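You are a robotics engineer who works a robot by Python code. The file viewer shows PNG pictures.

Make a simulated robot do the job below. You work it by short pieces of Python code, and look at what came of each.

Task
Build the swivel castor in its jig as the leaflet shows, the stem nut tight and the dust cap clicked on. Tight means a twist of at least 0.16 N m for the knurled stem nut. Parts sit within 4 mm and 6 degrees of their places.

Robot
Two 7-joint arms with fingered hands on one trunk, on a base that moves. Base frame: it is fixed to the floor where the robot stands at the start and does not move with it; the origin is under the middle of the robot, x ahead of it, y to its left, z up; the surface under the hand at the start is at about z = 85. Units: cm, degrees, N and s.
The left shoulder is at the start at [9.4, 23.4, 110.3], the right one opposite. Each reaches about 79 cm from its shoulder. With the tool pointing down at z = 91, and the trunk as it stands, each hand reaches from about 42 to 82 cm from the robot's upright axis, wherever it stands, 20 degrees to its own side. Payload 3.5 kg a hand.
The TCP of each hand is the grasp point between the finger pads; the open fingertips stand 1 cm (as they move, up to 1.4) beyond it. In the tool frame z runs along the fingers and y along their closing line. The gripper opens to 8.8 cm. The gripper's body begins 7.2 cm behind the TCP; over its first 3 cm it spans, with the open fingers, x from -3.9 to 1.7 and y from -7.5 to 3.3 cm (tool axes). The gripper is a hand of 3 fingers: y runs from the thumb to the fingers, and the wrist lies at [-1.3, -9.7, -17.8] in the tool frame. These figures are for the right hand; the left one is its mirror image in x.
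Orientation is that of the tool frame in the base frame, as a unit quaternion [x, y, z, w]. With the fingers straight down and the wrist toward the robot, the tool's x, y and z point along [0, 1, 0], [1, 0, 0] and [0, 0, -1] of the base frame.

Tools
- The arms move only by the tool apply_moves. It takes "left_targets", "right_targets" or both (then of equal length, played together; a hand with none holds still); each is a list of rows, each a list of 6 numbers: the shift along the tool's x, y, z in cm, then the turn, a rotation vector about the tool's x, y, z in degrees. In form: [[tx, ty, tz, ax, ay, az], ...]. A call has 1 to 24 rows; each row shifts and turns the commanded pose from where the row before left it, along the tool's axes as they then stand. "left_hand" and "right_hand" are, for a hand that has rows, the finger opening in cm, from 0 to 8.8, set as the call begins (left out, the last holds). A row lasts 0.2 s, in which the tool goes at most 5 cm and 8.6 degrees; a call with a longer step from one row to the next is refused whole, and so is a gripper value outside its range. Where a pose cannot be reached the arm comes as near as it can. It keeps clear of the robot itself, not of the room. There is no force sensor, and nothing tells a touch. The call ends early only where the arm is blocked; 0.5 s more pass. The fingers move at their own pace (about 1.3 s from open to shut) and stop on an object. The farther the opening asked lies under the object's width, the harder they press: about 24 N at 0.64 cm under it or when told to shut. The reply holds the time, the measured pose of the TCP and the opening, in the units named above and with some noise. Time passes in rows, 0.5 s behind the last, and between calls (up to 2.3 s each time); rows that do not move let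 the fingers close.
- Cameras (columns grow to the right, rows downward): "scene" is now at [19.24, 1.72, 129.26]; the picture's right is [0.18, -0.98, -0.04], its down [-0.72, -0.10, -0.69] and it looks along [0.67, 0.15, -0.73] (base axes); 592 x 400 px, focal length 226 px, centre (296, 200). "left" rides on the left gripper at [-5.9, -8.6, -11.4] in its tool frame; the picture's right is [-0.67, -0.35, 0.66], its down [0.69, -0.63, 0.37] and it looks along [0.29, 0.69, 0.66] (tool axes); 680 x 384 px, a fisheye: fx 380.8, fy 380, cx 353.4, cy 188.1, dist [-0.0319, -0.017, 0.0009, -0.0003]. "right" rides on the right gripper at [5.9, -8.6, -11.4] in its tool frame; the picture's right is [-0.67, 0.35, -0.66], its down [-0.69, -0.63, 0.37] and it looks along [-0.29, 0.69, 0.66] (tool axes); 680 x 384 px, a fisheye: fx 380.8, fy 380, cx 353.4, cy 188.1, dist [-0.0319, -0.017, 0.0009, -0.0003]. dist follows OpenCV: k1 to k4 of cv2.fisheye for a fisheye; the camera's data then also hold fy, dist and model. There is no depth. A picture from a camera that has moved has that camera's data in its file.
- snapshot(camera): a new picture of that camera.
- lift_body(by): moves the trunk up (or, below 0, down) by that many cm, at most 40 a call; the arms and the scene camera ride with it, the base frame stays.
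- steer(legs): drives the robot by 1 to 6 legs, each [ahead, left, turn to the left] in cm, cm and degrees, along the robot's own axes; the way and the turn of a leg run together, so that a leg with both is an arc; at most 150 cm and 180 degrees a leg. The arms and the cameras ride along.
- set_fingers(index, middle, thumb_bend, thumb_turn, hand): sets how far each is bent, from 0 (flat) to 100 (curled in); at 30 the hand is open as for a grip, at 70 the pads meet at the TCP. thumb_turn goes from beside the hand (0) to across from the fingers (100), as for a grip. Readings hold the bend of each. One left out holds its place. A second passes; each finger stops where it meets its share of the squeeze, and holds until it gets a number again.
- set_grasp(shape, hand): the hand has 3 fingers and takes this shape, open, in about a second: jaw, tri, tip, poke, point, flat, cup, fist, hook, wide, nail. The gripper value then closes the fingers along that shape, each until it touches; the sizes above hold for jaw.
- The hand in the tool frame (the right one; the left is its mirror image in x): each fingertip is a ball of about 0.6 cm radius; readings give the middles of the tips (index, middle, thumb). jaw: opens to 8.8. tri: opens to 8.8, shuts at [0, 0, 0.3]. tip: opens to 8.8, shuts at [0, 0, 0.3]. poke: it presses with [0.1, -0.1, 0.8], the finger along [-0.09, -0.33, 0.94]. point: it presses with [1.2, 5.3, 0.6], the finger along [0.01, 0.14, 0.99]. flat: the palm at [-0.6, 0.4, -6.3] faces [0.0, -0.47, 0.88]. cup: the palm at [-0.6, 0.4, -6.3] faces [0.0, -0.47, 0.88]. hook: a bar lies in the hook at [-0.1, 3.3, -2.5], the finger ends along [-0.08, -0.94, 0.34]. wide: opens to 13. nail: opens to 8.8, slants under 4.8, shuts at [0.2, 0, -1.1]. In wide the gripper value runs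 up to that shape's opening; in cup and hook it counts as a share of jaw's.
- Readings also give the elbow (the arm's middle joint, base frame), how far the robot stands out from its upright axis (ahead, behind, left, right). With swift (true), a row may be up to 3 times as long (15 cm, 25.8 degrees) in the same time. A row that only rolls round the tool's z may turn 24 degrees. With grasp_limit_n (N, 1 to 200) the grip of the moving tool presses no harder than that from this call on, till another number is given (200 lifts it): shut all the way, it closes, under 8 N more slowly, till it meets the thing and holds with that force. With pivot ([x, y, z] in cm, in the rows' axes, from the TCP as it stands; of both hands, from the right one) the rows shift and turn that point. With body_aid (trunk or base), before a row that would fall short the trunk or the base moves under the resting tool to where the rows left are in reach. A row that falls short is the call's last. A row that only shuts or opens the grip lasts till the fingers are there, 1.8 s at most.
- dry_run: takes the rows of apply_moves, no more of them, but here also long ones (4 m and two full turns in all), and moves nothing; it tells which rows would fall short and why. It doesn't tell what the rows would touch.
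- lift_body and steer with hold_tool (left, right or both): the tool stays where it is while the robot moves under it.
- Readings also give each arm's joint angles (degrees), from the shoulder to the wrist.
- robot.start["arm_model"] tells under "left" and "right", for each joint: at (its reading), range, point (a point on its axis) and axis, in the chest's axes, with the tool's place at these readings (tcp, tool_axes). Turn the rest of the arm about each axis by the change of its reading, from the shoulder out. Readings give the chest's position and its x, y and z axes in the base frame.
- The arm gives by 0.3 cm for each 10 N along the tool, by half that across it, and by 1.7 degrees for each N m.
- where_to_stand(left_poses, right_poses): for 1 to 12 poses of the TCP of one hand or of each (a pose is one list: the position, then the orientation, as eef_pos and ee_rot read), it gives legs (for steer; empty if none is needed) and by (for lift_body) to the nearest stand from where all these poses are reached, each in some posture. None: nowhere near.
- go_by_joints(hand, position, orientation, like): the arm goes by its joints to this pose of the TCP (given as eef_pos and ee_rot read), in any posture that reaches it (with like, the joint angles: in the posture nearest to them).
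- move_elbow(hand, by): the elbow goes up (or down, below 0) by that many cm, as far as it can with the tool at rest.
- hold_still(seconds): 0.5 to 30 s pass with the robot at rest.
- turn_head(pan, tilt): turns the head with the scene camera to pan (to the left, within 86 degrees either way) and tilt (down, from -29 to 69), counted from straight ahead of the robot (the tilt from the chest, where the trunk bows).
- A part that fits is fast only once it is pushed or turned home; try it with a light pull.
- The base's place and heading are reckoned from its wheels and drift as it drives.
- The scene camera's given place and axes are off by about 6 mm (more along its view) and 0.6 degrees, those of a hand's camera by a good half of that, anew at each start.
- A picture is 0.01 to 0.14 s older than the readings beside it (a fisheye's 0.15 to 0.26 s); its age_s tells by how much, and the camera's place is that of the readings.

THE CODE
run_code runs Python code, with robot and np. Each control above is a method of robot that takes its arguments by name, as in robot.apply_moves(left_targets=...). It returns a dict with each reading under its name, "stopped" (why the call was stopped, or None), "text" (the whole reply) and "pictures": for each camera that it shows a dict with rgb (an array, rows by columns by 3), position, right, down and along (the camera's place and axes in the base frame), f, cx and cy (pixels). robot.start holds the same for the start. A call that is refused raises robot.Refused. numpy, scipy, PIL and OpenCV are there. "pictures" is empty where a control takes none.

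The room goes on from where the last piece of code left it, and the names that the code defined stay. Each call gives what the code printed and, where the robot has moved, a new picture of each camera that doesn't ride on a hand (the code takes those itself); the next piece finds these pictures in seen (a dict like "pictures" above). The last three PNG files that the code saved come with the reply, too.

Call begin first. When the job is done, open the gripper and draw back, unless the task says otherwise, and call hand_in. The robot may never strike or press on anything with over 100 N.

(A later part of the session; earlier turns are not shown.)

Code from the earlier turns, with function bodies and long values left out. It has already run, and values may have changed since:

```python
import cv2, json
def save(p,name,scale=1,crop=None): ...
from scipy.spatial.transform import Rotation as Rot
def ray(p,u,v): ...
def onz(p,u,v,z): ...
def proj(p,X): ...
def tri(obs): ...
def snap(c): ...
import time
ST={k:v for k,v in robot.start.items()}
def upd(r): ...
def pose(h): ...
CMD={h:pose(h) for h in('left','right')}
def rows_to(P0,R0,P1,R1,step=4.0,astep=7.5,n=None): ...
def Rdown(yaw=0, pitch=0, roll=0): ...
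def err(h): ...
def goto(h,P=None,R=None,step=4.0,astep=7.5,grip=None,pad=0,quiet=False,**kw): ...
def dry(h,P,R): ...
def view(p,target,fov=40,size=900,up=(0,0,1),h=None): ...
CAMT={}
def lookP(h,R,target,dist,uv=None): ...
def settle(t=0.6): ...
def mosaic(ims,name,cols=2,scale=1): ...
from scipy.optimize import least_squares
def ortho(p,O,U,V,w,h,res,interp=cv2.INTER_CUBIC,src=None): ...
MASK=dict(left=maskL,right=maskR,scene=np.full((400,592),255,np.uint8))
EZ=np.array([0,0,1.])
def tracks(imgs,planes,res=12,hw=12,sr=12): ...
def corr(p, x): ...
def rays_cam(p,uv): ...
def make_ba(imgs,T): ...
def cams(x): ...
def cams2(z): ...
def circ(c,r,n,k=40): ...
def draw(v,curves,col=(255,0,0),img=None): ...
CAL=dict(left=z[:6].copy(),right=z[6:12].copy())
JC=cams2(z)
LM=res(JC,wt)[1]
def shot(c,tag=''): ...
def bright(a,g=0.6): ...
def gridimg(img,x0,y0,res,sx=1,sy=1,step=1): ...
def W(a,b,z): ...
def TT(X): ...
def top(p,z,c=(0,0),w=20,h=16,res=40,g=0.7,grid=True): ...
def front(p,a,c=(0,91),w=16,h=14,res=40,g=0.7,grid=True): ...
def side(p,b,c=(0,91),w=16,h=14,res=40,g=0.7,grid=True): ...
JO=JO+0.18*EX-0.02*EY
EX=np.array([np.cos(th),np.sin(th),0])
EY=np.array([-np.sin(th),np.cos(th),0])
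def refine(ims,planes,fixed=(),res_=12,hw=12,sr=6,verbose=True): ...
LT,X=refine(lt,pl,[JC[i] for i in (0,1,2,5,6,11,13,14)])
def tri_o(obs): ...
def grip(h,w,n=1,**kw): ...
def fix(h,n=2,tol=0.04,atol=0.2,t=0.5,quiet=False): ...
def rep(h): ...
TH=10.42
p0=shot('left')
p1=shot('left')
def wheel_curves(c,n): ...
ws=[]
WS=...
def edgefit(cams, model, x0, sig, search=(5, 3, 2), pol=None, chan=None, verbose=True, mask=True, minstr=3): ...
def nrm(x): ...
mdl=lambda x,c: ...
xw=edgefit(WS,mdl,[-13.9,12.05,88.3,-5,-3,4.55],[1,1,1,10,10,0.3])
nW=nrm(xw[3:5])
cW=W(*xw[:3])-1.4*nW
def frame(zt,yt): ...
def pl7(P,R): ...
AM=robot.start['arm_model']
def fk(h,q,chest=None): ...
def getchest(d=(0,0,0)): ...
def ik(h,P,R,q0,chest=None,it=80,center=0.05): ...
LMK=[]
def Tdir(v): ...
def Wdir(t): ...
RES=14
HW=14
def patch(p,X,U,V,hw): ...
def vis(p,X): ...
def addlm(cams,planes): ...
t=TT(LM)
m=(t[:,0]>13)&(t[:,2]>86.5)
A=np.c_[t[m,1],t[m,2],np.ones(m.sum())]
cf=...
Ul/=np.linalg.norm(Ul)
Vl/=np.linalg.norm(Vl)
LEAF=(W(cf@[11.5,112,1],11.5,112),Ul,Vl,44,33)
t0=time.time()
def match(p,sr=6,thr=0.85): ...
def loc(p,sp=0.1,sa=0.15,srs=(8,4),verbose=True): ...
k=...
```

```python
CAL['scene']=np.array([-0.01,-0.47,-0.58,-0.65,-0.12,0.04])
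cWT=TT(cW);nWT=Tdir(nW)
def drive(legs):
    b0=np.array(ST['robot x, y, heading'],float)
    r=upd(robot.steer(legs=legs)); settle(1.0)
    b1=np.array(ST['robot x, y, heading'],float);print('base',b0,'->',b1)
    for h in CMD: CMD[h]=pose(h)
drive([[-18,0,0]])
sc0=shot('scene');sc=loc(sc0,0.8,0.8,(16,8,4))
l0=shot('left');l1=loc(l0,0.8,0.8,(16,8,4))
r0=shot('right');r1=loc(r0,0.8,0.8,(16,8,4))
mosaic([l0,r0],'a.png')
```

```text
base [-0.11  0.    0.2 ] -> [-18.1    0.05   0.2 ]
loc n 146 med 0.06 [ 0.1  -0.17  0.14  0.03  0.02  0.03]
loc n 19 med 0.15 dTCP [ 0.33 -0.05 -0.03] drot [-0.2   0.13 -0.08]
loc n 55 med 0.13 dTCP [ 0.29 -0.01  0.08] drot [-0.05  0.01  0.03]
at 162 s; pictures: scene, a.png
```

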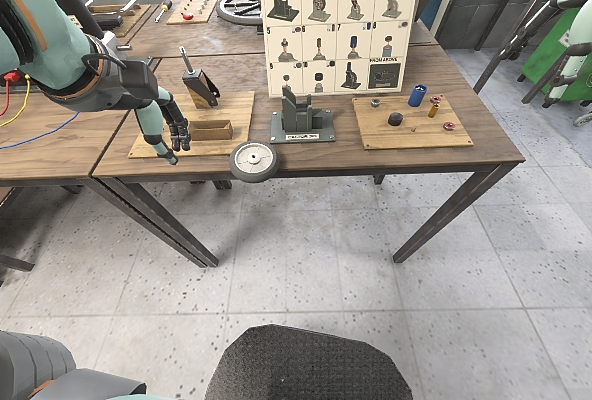

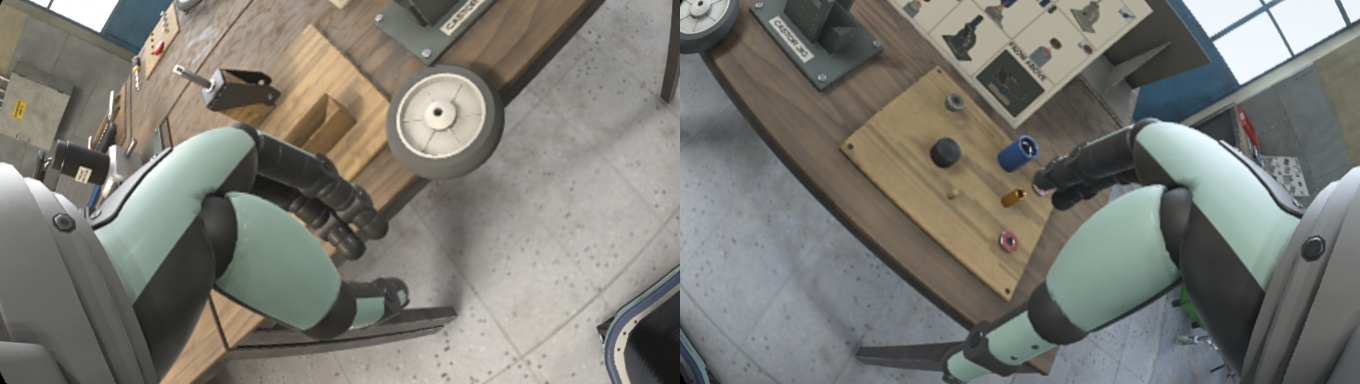

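```python
REFS=dict(JC=JC,LT=LT,WS=WS)
def reframe(dT,dyaw=0,about=(0,0,0)):
    # true = reading + dT (table axes), rotation dyaw about 'about'; move the table frame so that readings are true
    global JO,EX,EY,TH
    c=W(*about);Rz=Rot.from_euler('z',-dyaw,degrees=True);d=Wdir(np.array(dT,float))
    f=lambda X:c+Rz.apply(X-c)-d
    for L in REFS.values():
        for q in L:
            q['position']=f(q['position'])
            for k in('right','down','along'): q[k]=Rz.apply(q[k])
    JO=f(JO);EX=Rz.apply(EX);EY=Rz.apply(EY);TH-=dyaw
reframe([0.28,0,0])
def dryp(h,way):
    P0,R0=CMD[h];rows=[]
    k=24//len(way)
    for P,R in way:
        rows+=rows_to(P0,R0,P,R,n=k);P0,R0=P,R
    return robot.dry_run(**{h+'_targets':rows})['text']
nW=Wdir(nWT);cW=W(*cWT)
Rg=frame(EX,nW);zt=Rg.apply([0,0,1]);Pg=cW-3.5*zt
way=[(W(-16,12,104),Rdown(TH,0)),(W(-17,12,101),Rdown(TH,45)),(W(-21,12,98),Rg),(W(-26,12,95),Rg),(Pg-8*zt,Rg),(Pg,Rg)]
print(dryp('left',way))
```

```text
every row is in reach
left fingertips at the last pose, as now bent (base frame): [[33.0, 18.4, 88.0], [32.7, 19.9, 88.3], [32.9, 19.5, 85.0]]
at 162 s; pictures: scene
```

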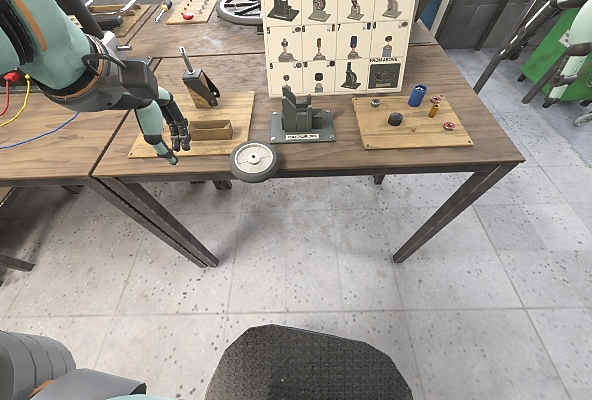

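```python
grip('left',5.2,grasp_limit_n=200)
for P,R in way[:5]:
    r=goto('left',P,R,step=3,astep=6)
    if r['stopped']: break
fix('left',1);rep('left');print(ST['left_joint angles'],TT(ST['left_elbow']))
l0=shot('left');save(l0,'l.png',1.5)
```

```text
left at [ 33.82  19.19 104.14] err [-0.18 -0.18  0.14] [ 0.09 -0.07  0.13] w 5.02
left at [ 32.86  19.05 101.03] err [-0.16 -0.14  0.03] [-0.1  -0.27  0.07] w 5.02
left at [29.06 18.48 98.19] err [-0.02  0.01  0.19] [ 0.04 -0.    0.29] w 4.99
left at [24.25 17.76 95.35] err [0.09 0.2  0.35] [-0.08  0.11  0.06] w 4.99
left at [24.8  17.78 85.84] err [ 0.   -0.06 -0.11] [-0.06 -0.13  0.18] w 4.99
left fixed [-25.36  12.07  86.12] [-0.02 -0.09  0.17] [ 0.05  0.13 -0.28]
left T [-25.36  12.07  86.12] err [-0.03 -0.09  0.17] [ 0.07  0.12 -0.28] w 4.99 [[-0.8, 3.07, 0.3], [0.75, 3.19, 0.29], [-0.02, -3.35, 0.24]]
[17.0, 40.1, -59.3, 110.2, -79.1, -101.6, 138.0] [-50.91  40.4   83.97]
at 172 s; pictures: scene, l.png
```

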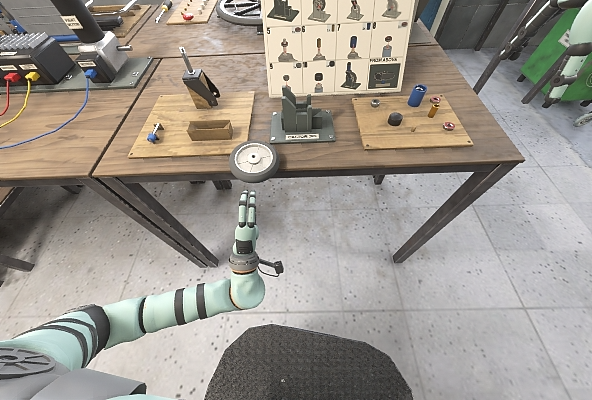

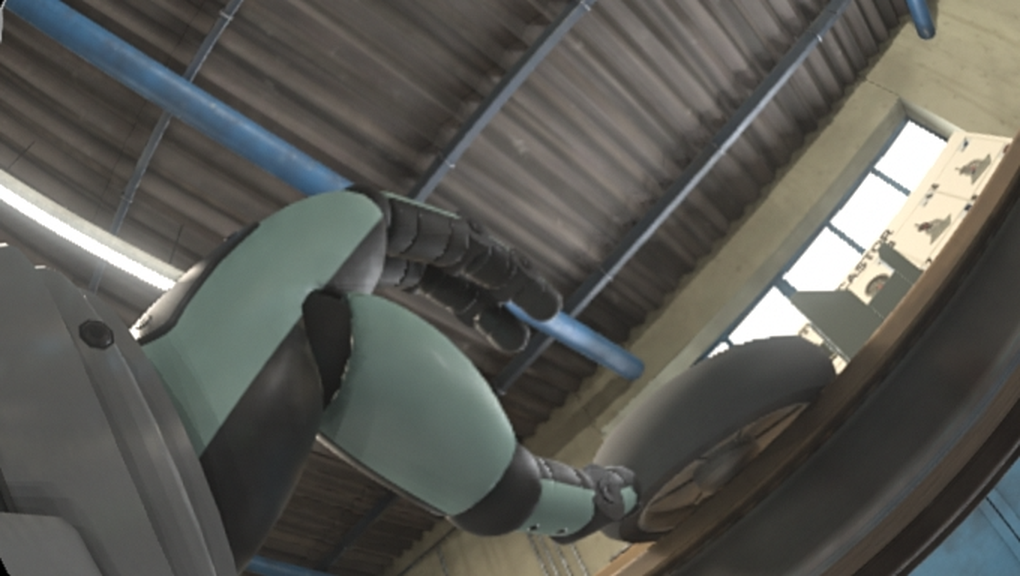

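```python
def tipcurves(h,cam,P=None,R=None):
    if P is None: P,R=pose(h)
    return [circ(k,0.6,k-cam['position']) for k in P+R.apply(ST[h+'_fingertips'])]
v=view(l0,cW-3*EX,fov=40,size=900,h=600);v['rgb']=bright(v['rgb'])
im=draw(v,wheel_curves(cW,nW)+[np.linspace(W(-14.75,0,85.05),W(-14.75,25,85.05),20)]);save(draw(v,tipcurves('left',v),(0,255,0),im),'a.png')
for y,pt,d in((70,25,30),(60,30,32),(80,30,32)):
    R=Rdown(y,pt);P=lookP('right',R,W(-17,12,86.5),d,(200,200));print(TT(P),TT(P+R.apply(CAMT['right']['position'])),dry('right',P,R)[:200])
```

```text
[-18.27  -0.85  97.72] [-29.69  -8.59 104.26] every row is in reach
right fingertips at the last pose, as now bent (base frame): [[35.2, 10.8, 99.6], [36.6, 10.4, 99.6], [32.6, 2.1, 95.5]]
[-22.22  -2.43  97.7 ] [-35.15  -8.46 103.12] every row is in reach
right fingertips at the last pose, as now bent (base frame): [[32.3, 8.1, 100.0], [33.5, 7.5, 99.9], [28.4, 0.4, 95.1]]
[-16.97  -3.34  97.7 ] [-27.05 -13.43 103.12] every row is in reach
right fingertips at the last pose, as now bent (base frame): [[36.1, 8.5, 100.0], [37.5, 8.4, 100.0], [35.1, -0.1, 95.1]]
at 172 s; pictures: scene, a.png
```

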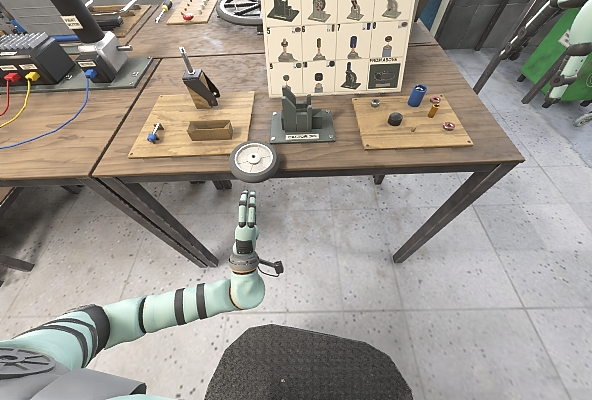

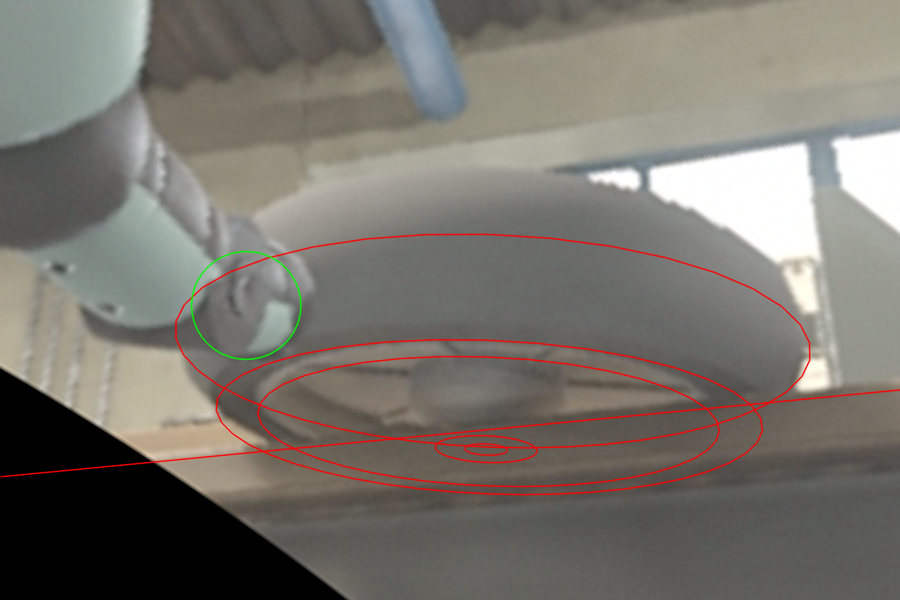

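```python
R=Rdown(85,35);P=lookP('right',R,W(-17,12,86.5),33,(200,200));print(TT(P))
goto('right',P+[0,0,8],R);goto('right',P,R);settle()
goto('left',Pg-4.5*zt,Rg,step=1);settle();rep('left')
def look_r(tg,fov=30,cur=None,name='a.png',size=1100,h=700,dol=True):
    q=shot('right');q=loc(q) if dol else q
    v=view(q,tg,fov=fov,size=size,h=h);v['rgb']=bright(v['rgb'],0.75)
    im=draw(v,tipcurves('left',v),(0,255,0))
    if cur: im=draw(v,cur,(255,0,0),im)
    save(im,name);return q
q=look_r(W(-18,12,86.5),35,wheel_curves(cW,-nW)[:1])
```

```text
[-16.13  -5.03  96.85]
right at [ 37.08   2.65 104.75] err [ 0.13  0.05 -0.1 ] [ 0.04 -0.41  0.19] w 8.81
right at [37.22  2.69 96.88] err [0.27 0.09 0.03] [ 0.04 -0.3   0.22] w 8.81
left at [28.3  18.49 86.37] err [0.07 0.03 0.17] [-0.13  0.18 -0.34] w 4.99
left T [-21.76  12.18  86.36] err [0.08 0.04 0.16] [-0.04  0.14 -0.39] w 4.99 [[-0.8, 3.07, 0.3], [0.75, 3.19, 0.29], [-0.02, -3.35, 0.24]]
loc n 19 med 0.09 dTCP [ 0.09 -0.04  0.02] drot [-0.03 -0.04 -0.19]
at 179 s; pictures: scene, a.png
```

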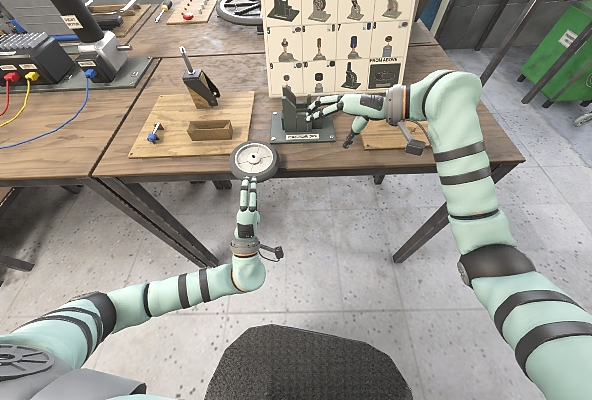

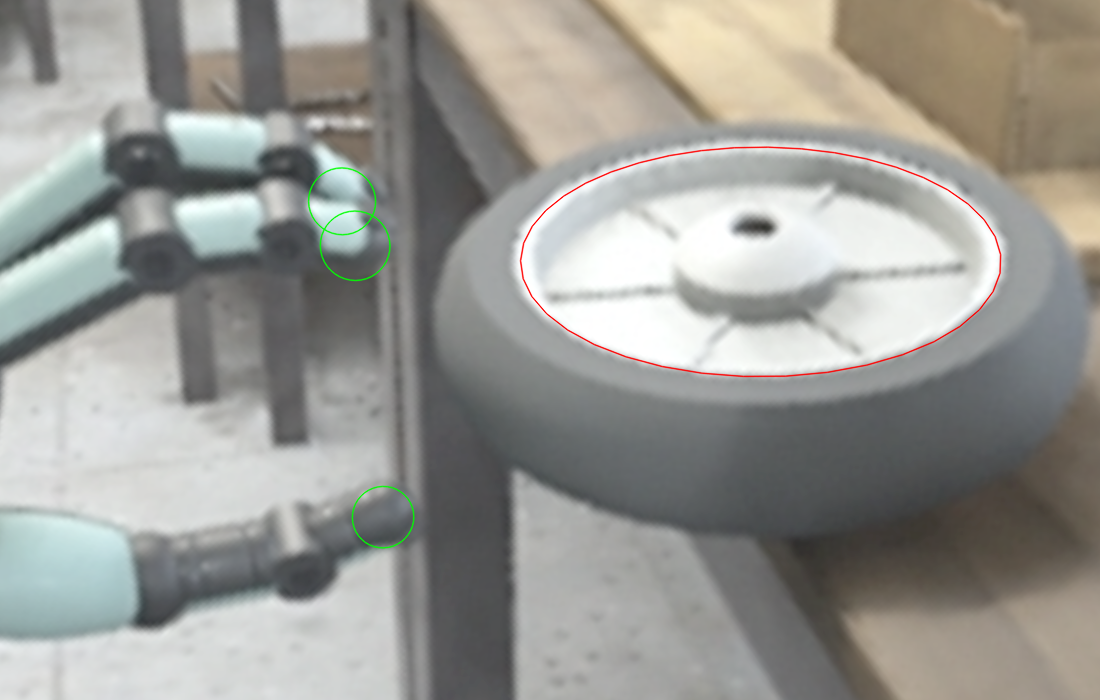

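```python
goto('left',Pg,Rg,step=0.7);settle();rep('left')
grip('left',3.9);settle();rep('left')
q=look_r(W(-17,12,86.5),35,wheel_curves(cW,-nW)[:1])
l0=shot('left');v=view(l0,cW-3*EX,fov=40,size=900,h=600);v['rgb']=bright(v['rgb'])
im=draw(v,wheel_curves(cW,nW));save(draw(v,tipcurves('left',v),(0,255,0),im),'b.png')
```

```text
left at [32.65 19.34 86.55] err [-0.    0.09  0.02] [ 0.06  0.02 -0.39] w 4.99
left T [-17.36  12.2   86.54] err [-0.01  0.08  0.01] [ 0.01  0.07 -0.34] w 4.99 [[-0.8, 3.07, 0.3], [0.75, 3.19, 0.29], [-0.02, -3.35, 0.24]]
left T [-17.36  12.2   86.54] err [-0.01  0.08  0.01] [-0.04  0.14 -0.39] w 3.73 [[-0.76, 2.48, 0.37], [0.63, 2.48, 0.32], [0.07, -2.66, 0.24]]
loc n 19 med 0.08 dTCP [ 0.09 -0.04  0.02] drot [-0.03 -0.05 -0.2 ]
at 183 s; pictures: scene, a.png, b.png
```

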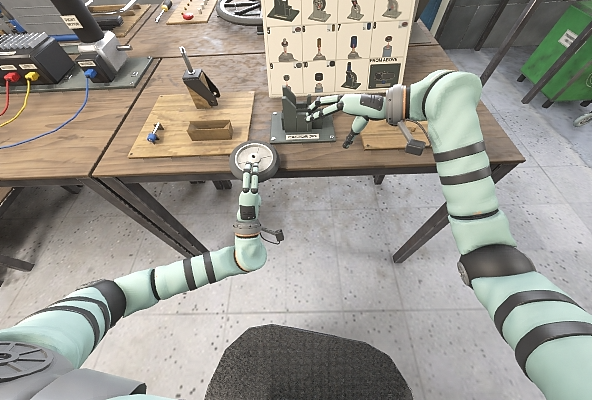

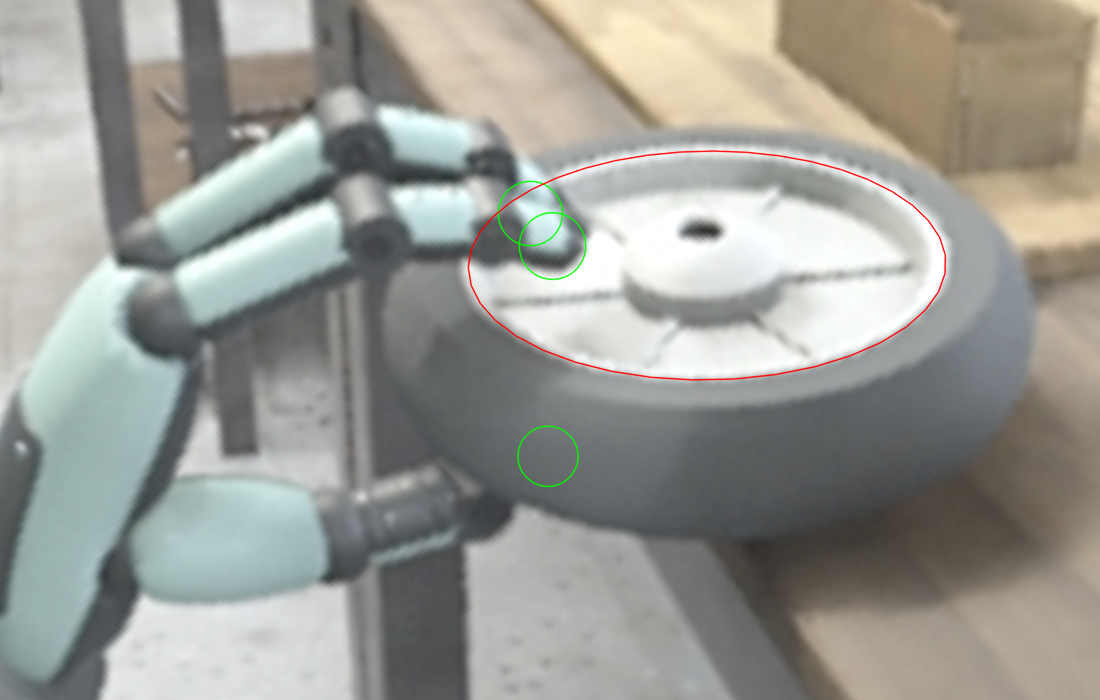

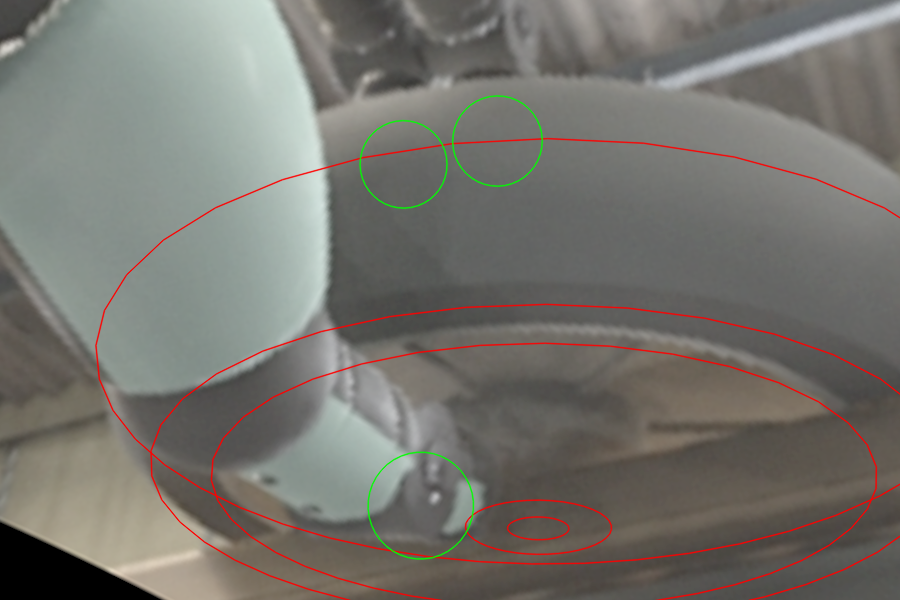

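```python
Pg2=Pg+0.1*nW
goto('left',Pg2,Rg)
grip('left',0,grasp_limit_n=6);settle();rep('left')
q=look_r(W(-17,12,86.5),35,wheel_curves(cW,-nW)[:1],name='a.png')
grip('left',0,grasp_limit_n=200);settle(1);rep('left');print(ST['left_bend'])
q=look_r(W(-17,12,86.5),35,wheel_curves(cW,-nW)[:1],name='b.png')
l0=shot('left');v=view(l0,cW-3*EX,fov=40,size=900,h=600);v['rgb']=bright(v['rgb'])
im=draw(v,wheel_curves(cW,nW));save(draw(v,tipcurves('left',v),(0,255,0),im),'c.png')
```

```text
left at [32.54 19.37 86.71] err [-0.1   0.13  0.08] [-0.13  0.18 -0.34] w 3.73
left T [-17.39  12.27  86.75] err [-0.04  0.15  0.12] [ 0.   -0.04 -0.46] w 0.94 [[-0.85, 0.96, 0.42], [0.81, 0.68, 0.29], [0.01, -1.65, 0.28]]
loc n 19 med 0.07 dTCP [ 0.1  -0.04  0.01] drot [-0.02 -0.02 -0.21]
left T [-17.35  12.26  86.85] err [0.   0.14 0.22] [ 0.31 -0.42 -0.34] w 1.07 [[-0.38, 0.84, 0.35], [0.81, 0.68, 0.29], [0.2, -1.36, 0.06]]
[68.0, 70.0, 61.0, 100.0]
loc n 19 med 0.07 dTCP [ 0.09 -0.04  0.02] drot [-0.02 -0.03 -0.2 ]
at 187 s; pictures: scene, a.png, b.png, c.png
```

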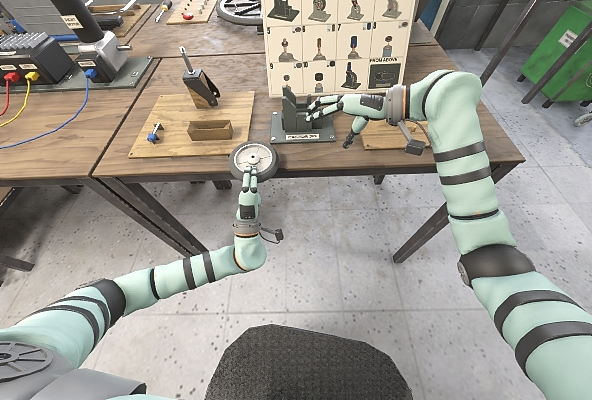

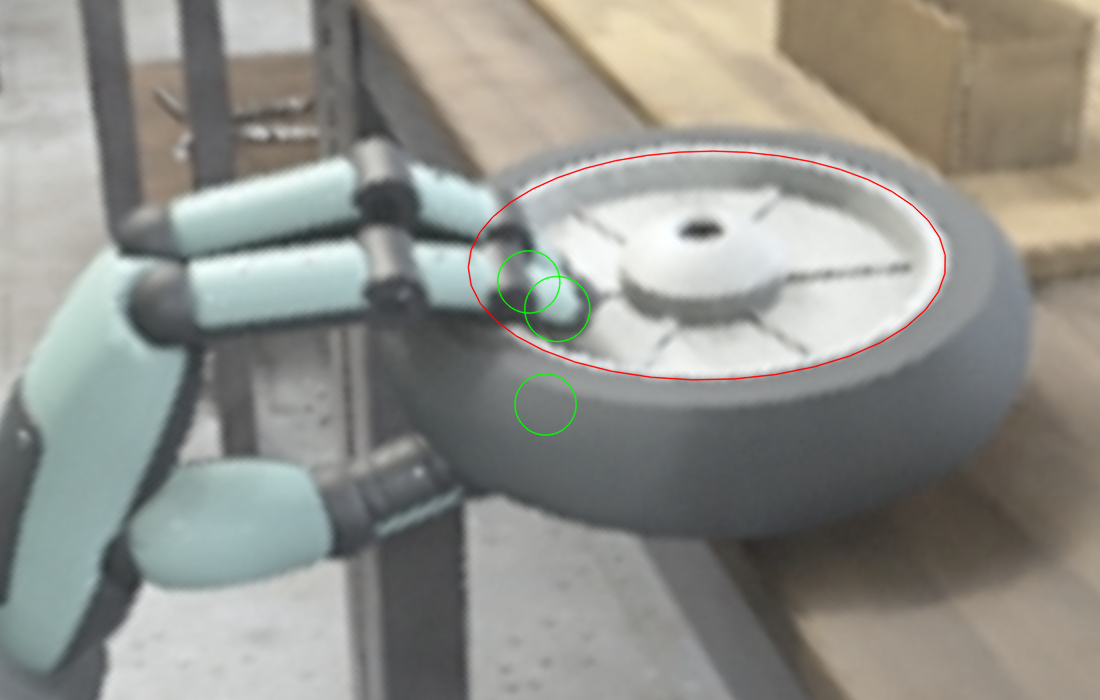

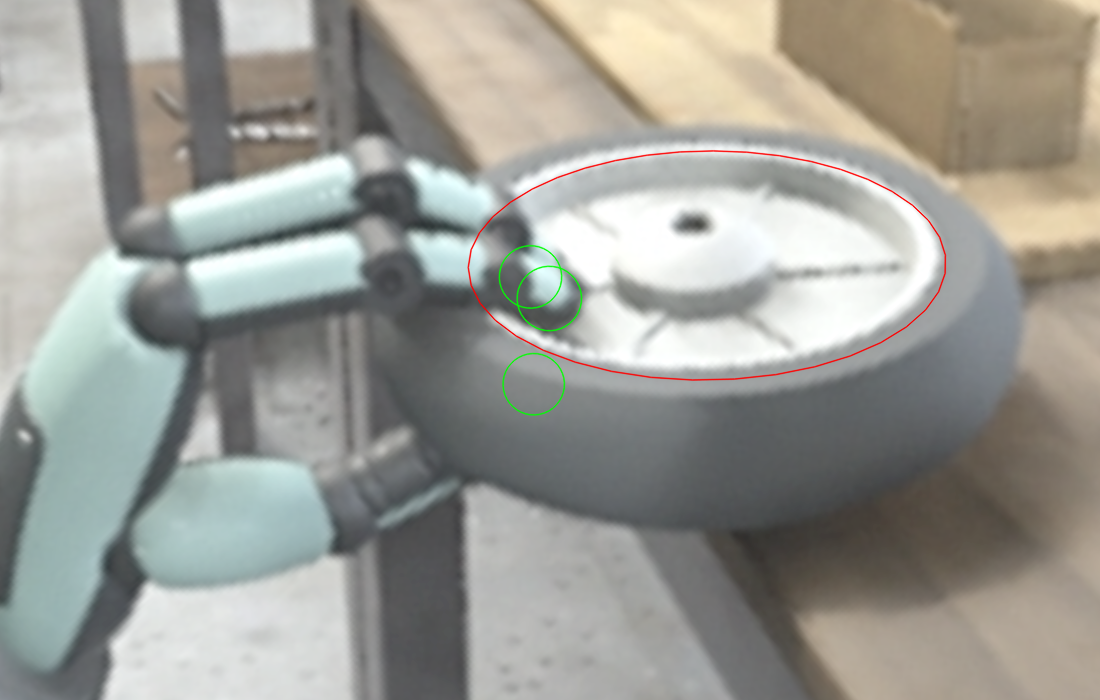

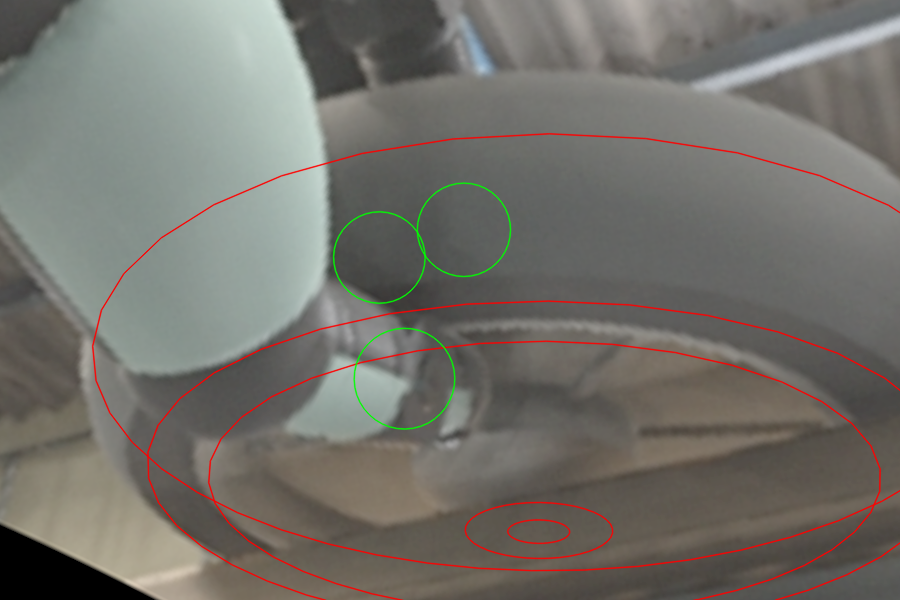

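```python
def wheel_in_hand(l,r=None,x0=None):
    # wheel pose in left tool frame: centre xyz, tilt about x, tilt about z
    P,R=l['tcp']
    def pz(x):
        n=Rot.from_rotvec(np.radians([x[3],0,x[4]])).apply([0,1,0]);return P+R.apply(x[:3]),R.apply(n)
    def mdl(x,c):
        cc,n=pz(x);s=np.sign((c['position']-cc)@n)
        return [(circ(cc+s*1.35*n,4.58,n,70),'in')]
    return pz,mdl
goto('left',Pg2+[0,0,1.0],step=0.25);settle(1);rep('left')
q=look_r(W(-15,12,87),35,wheel_curves(cW+[0,0,1.1],-nW)[:1],name='a.png')
l0=shot('left');v=view(l0,cW-3*EX+[0,0,1],fov=40,size=900,h=600);v['rgb']=bright(v['rgb'])
im=draw(v,wheel_curves(cW+[0,0,1],nW));save(draw(v,tipcurves('left',v),(0,255,0),im),'c.png')
```

```text
left at [32.64 19.33 87.7 ] err [-0.    0.09  0.07] [-0.04 -0.1  -0.4 ] w 0.99
left T [-17.35  12.25  87.73] err [0.01 0.13 0.1 ] [ 0.03 -0.22 -0.17] w 1.08 [[-0.54, 0.72, 0.31], [0.76, 0.53, 0.18], [0.1, -1.35, 0.12]]
loc n 19 med 0.09 dTCP [ 0.09 -0.04  0.01] drot [-0.02 -0.05 -0.21]
at 189 s; pictures: scene, a.png, c.png
```

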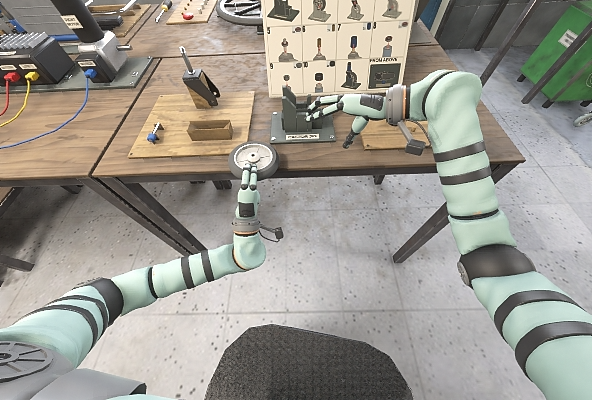

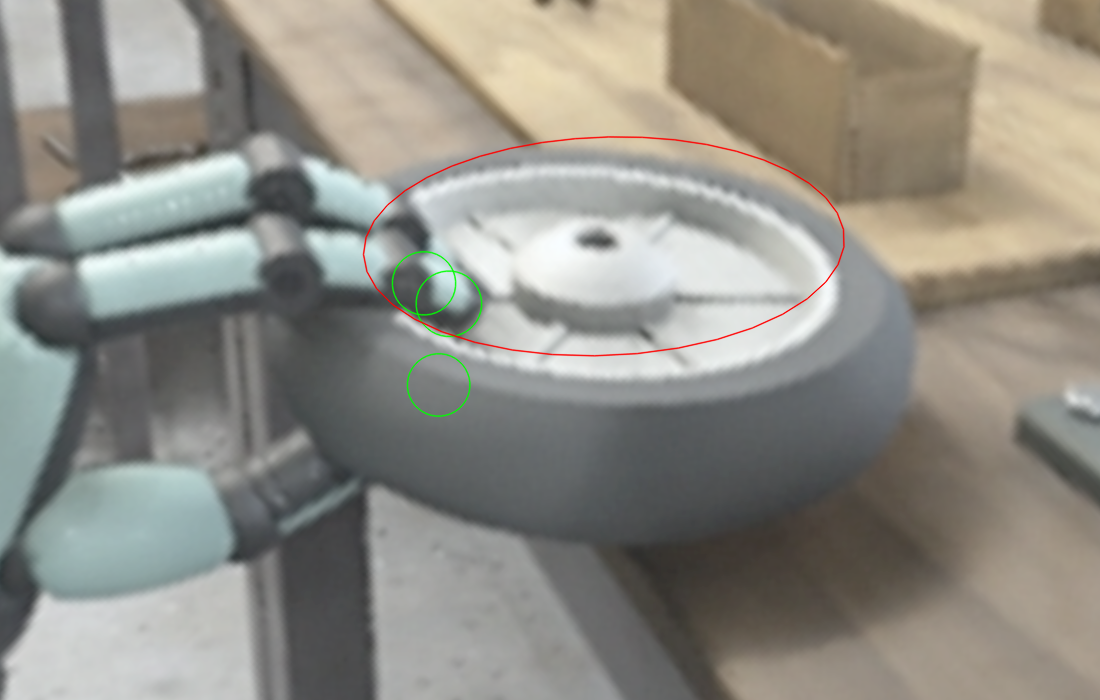

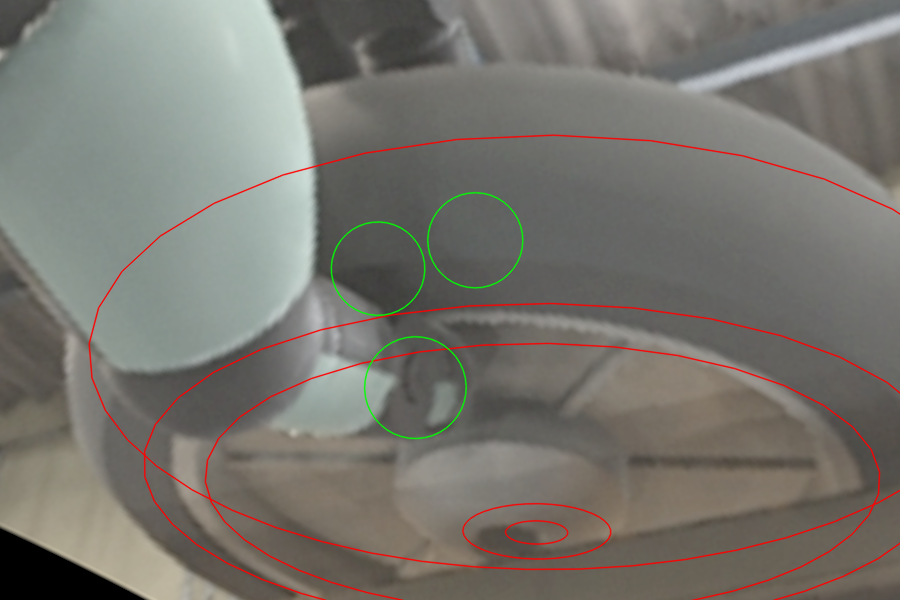

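```python
def pivpose(phi,extra=0):
    f=np.radians(phi);Ca=-9.35+1.2*(f-np.radians(8))
    P=W(Ca-8.1*np.cos(f),12.1,86.5+8.1*np.sin(f)+extra)
    lag=max(0,12*(1-(phi-8)/22)) if phi<30 else 0
    roll=max(0,1-(phi-8)/40)
    ph=np.radians(phi-lag)
    n=np.sin(ph)*EX+np.cos(ph)*EZ-0.069*roll*EY
    return P,frame(np.cos(ph)*EX-np.sin(ph)*EZ,n)
def path(h,way,**kw):
    P0,R0=CMD[h];rows=[]
    for P,R in way:
        rows+=rows_to(P0,R0,P,R,kw.get('step',1.0),kw.get('astep',3));P0,R0=P,R
    ex={k:v for k,v in kw.items() if k not in('step','astep')}
    for i in range(0,len(rows),24):
        r=upd(robot.apply_moves(**{h+'_targets':rows[i:i+24]},**ex))
        if r['stopped']: print(r['text']);CMD[h]=pose(h);return r
    CMD[h]=(P0,R0);return r
print(TT(pivpose(8)[0]),np.degrees((pivpose(8)[1]*CMD['left'][1].inv()).as_rotvec()))
path('left',[pivpose(f) for f in range(10,31,2)],astep=3.5);rep('left')
q=look_r(W(-14,12,89),40,name='a.png')
l0=shot('left');save(l0,'l.png',1.5)
```

```text
[-17.37  12.1   87.63] [-0.04  0.15  0.29]
left T [-15.93  12.12  90.75] err [-0.02  0.02  0.2 ] [ 0.37 -0.87 -0.33] w 1.01 [[-0.61, 0.58, 0.25], [0.67, 0.65, 0.2], [0.35, -1.29, 0.03]]
loc n 17 med 0.07 dTCP [ 0.08 -0.04  0.03] drot [-0.01 -0.01 -0.2 ]
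at 192 s; pictures: scene, a.png, l.png
```

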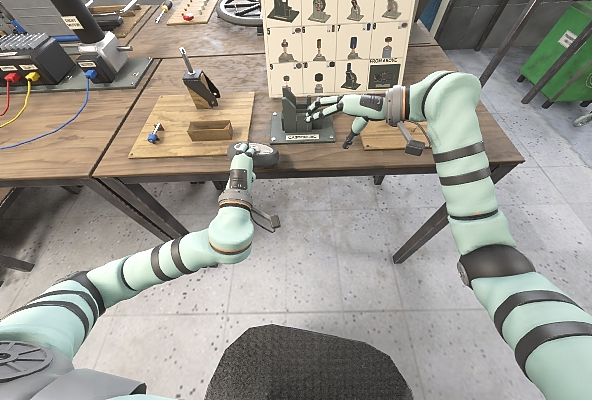

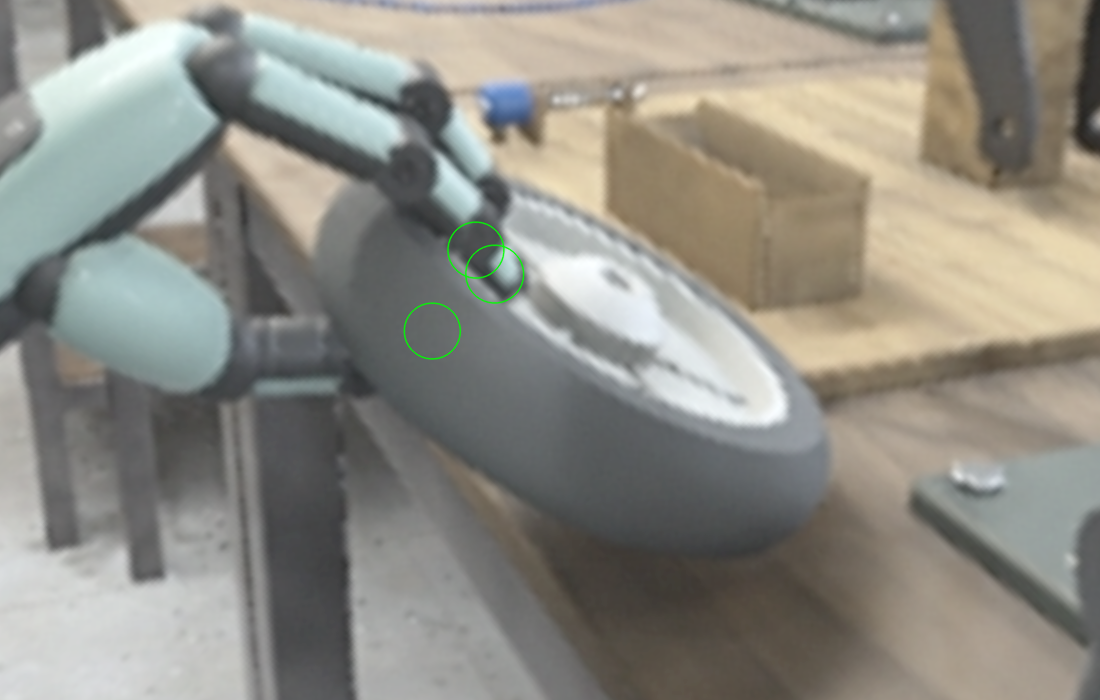

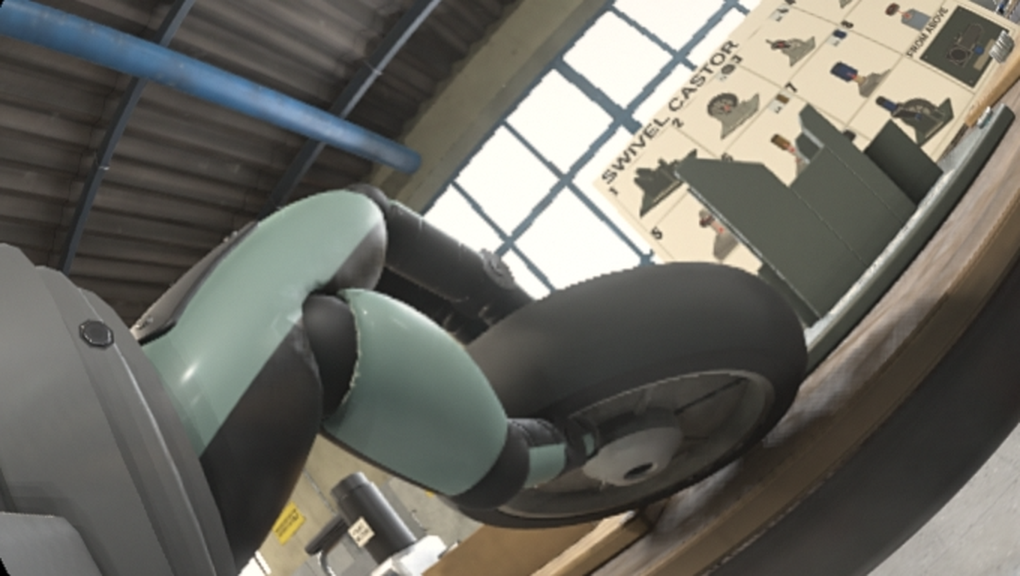

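```python
goto('right',CMD['right'][0]-7*EY+3*EX+[0,0,1],step=2)
path('left',[pivpose(f,0.0) for f in range(33,61,3)],astep=3.5);rep('left')
q=look_r(W(-12,12,91),35,name='a.png')
```

```text
right at [41.36 -3.83 97.8 ] err [ 0.2  -0.09 -0.05] [-0.17 -0.25  0.11] w 8.81
left T [-12.36  12.1   93.69] err [-0.05  0.    0.18] [ 0.25 -0.23 -0.44] w 1.04 [[-0.68, 0.6, 0.32], [0.84, 0.57, 0.23], [-0.02, -1.28, 0.05]]
loc n 43 med 0.12 dTCP [-0.09 -0.16 -0.07] drot [-0.01 -0.04 -0.11]
at 196 s; pictures: scene, a.png
```

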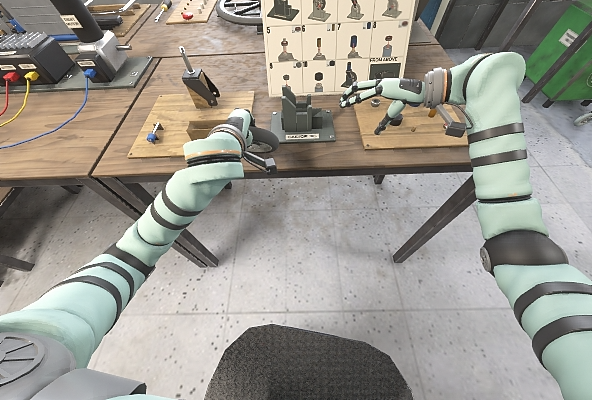

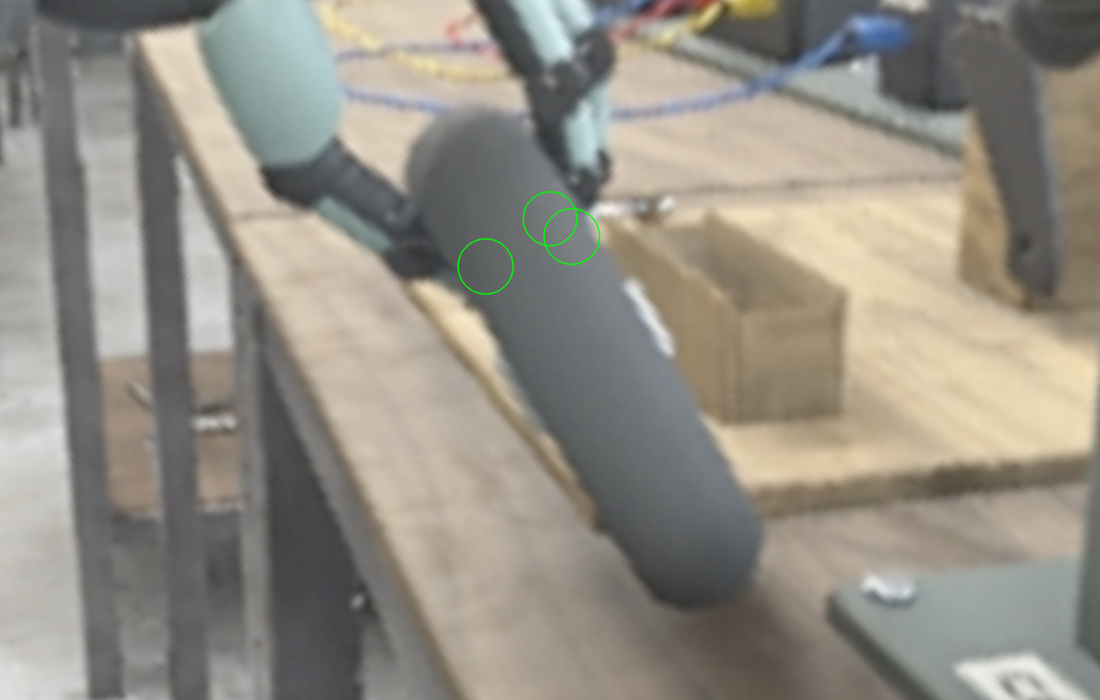

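```python
path('left',[pivpose(f,0.0) for f in range(63,91,3)],astep=3.5);rep('left')
goto('left',CMD['left'][0]+[0,0,1.5],step=0.4);settle(2);rep('left')
q=look_r(W(-8,12,94),35,name='a.png')
l0=loc(shot('left'));save(l0,'l.png',1.5)
print(ST['left_joint angles'])
```

```text
left T [-7.73 12.15 94.85] err [-0.09  0.05  0.25] [-0.23  0.1  -0.19] w 0.98 [[-0.83, 0.62, 0.22], [0.88, 0.56, 0.19], [0.08, -1.33, 0.09]]
left at [42.16 21.18 96.35] err [-0.05  0.2   0.25] [ 0.01 -0.16 -0.19] w 0.98
left T [-7.66 12.3  96.39] err [-0.03  0.2   0.29] [-0.01 -0.16 -0.19] w 0.97 [[-0.75, 0.53, 0.19], [0.84, 0.55, 0.18], [0.08, -1.33, 0.09]]
loc n 45 med 0.12 dTCP [-0.07 -0.14 -0.08] drot [ 0.   -0.09 -0.15]
loc n 43 med 0.1 dTCP [-0.06 -0.14  0.07] drot [-0.04  0.05  0.04]
[60.0, 19.9, -0.8, 102.3, 70.1, -149.5, 86.2]
at 201 s; pictures: scene, a.png, l.png
```

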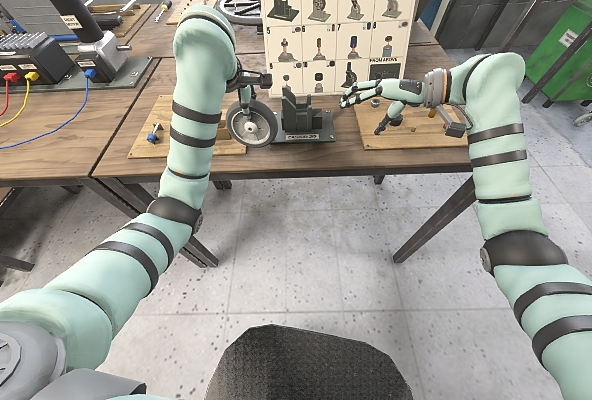

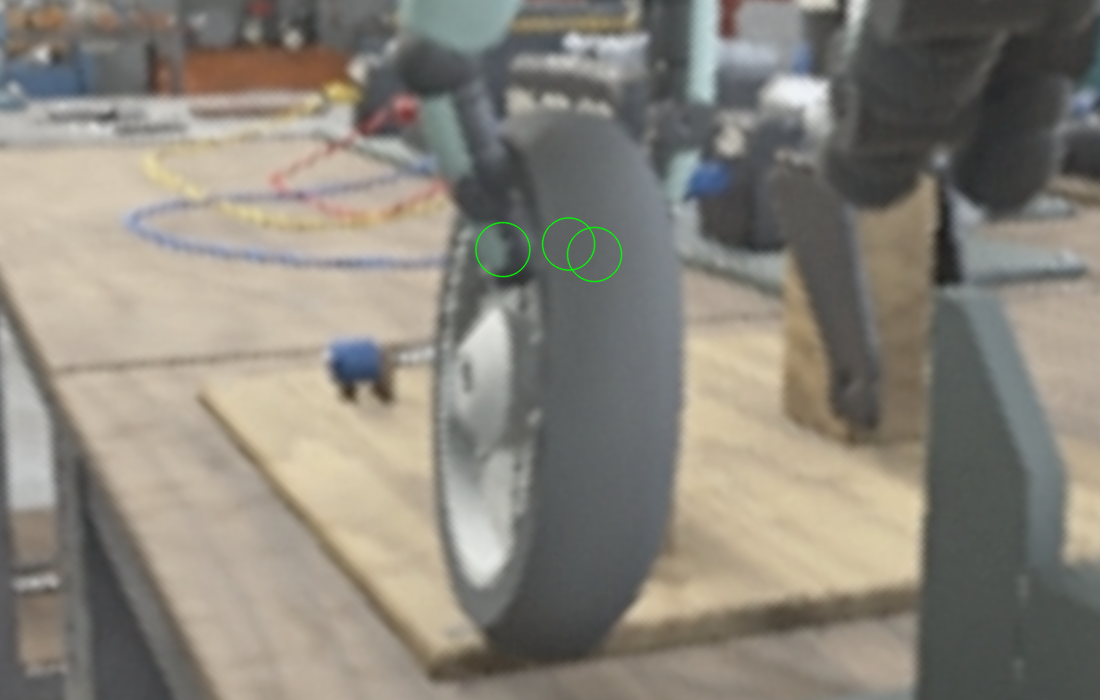

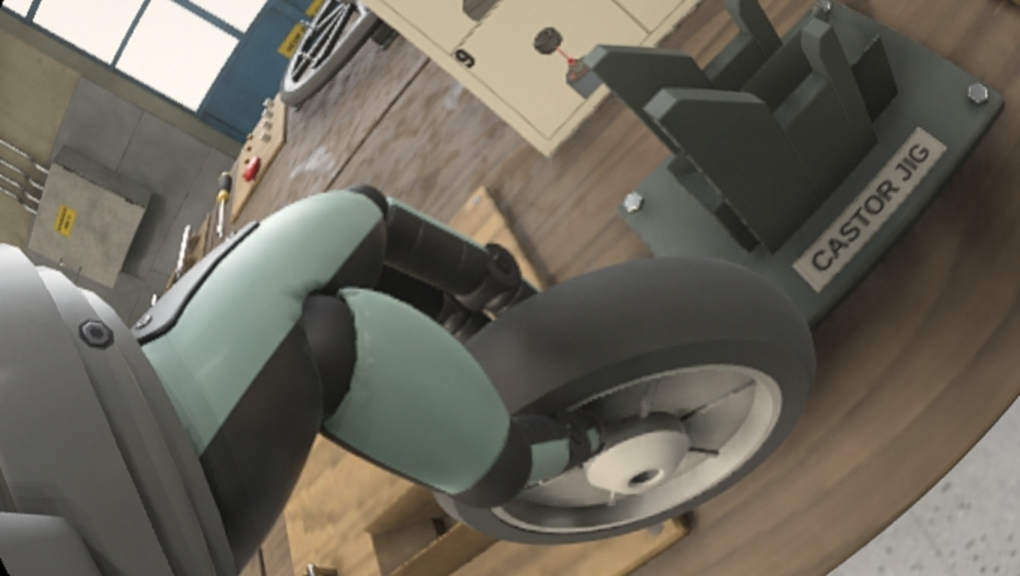

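```python
def maskpoly(p,polys):
    m=np.full(p['rgb'].shape[:2],255,np.uint8)
    for g in polys: cv2.fillPoly(m,[np.array(g,np.int32)],0)
    p['mask']=m;return p
def torus_sil(c,n,cam,R0=4.85,r0=1.4,k=60):
    C=circ(c,R0,n,k);rad=(C-c)/R0;tn=np.cross(n,rad)
    d=C-cam['position'];d2=d-np.sum(d*tn,1)[:,None]*tn;L=np.linalg.norm(d2,axis=1)[:,None];u=d2/L
    w=np.cross(tn,u);w*=np.sign(np.sum(w*rad,1))[:,None]
    s=r0/L;return C+r0*(w*np.sqrt(1-s**2)-u*s)
def fitwheel(l,others=(),x0=(0,0,3.3,0,0),search=(12,6,3,2)):
    P,R=l['tcp']
    def pz(x):
        n=Rot.from_rotvec(np.radians([x[3],0,x[4]])).apply([0,1,0]);return P+R.apply(x[:3]),R.apply(n)
    maskpoly(l,[[[0,0],[405,230],[405,310],[330,345],[0,384]]])
    def mdl(x,c):
        cc,n=pz(x);return [(circ(cc-1.35*n,4.58,n,90),'in')]
    x=edgefit([l]+list(others),mdl,x0,[1,1,1,10,10],search=search)
    cc,n=pz(x);print('centre',TT(cc),'normal',np.degrees(Tdir(n)))
    out=[]
    for c in [l]+list(others):
        v=view(c,cc,fov=2*np.degrees(np.arctan(8/np.linalg.norm(cc-c['position']))),size=750);v['rgb']=bright(v['rgb'],0.7)
        out.append(draw(v,[circ(cc-1.35*n,4.58,n),circ(cc-1.35*n,5.45,n),circ(cc-1.74*n,0.43,n),circ(cc,6.25,n)]))
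    mosaic(out,'a.png');return x
xh=fitwheel(l0,[q],x0=(0,0,3.2,0,-7))
print(dryp('left',[(W(-7.6,12.1,107),Rdown(TH)),(W(0,0,107),Rdown(TH)),(W(0,0,96),Rdown(TH))]))
```

```text
fit [ 0.17 -0.28  4.07  4.69  7.08] n 106 med 0.42
centre [-7.98 12.32 92.4 ] normal [56.66 -7.21 -4.56]
every row is in reach
left fingertips at the last pose, as now bent (base frame): [[52.4, 9.8, 96.0], [52.2, 11.4, 96.0], [50.5, 10.3, 96.1]]
at 201 s; pictures: scene, a.png
```

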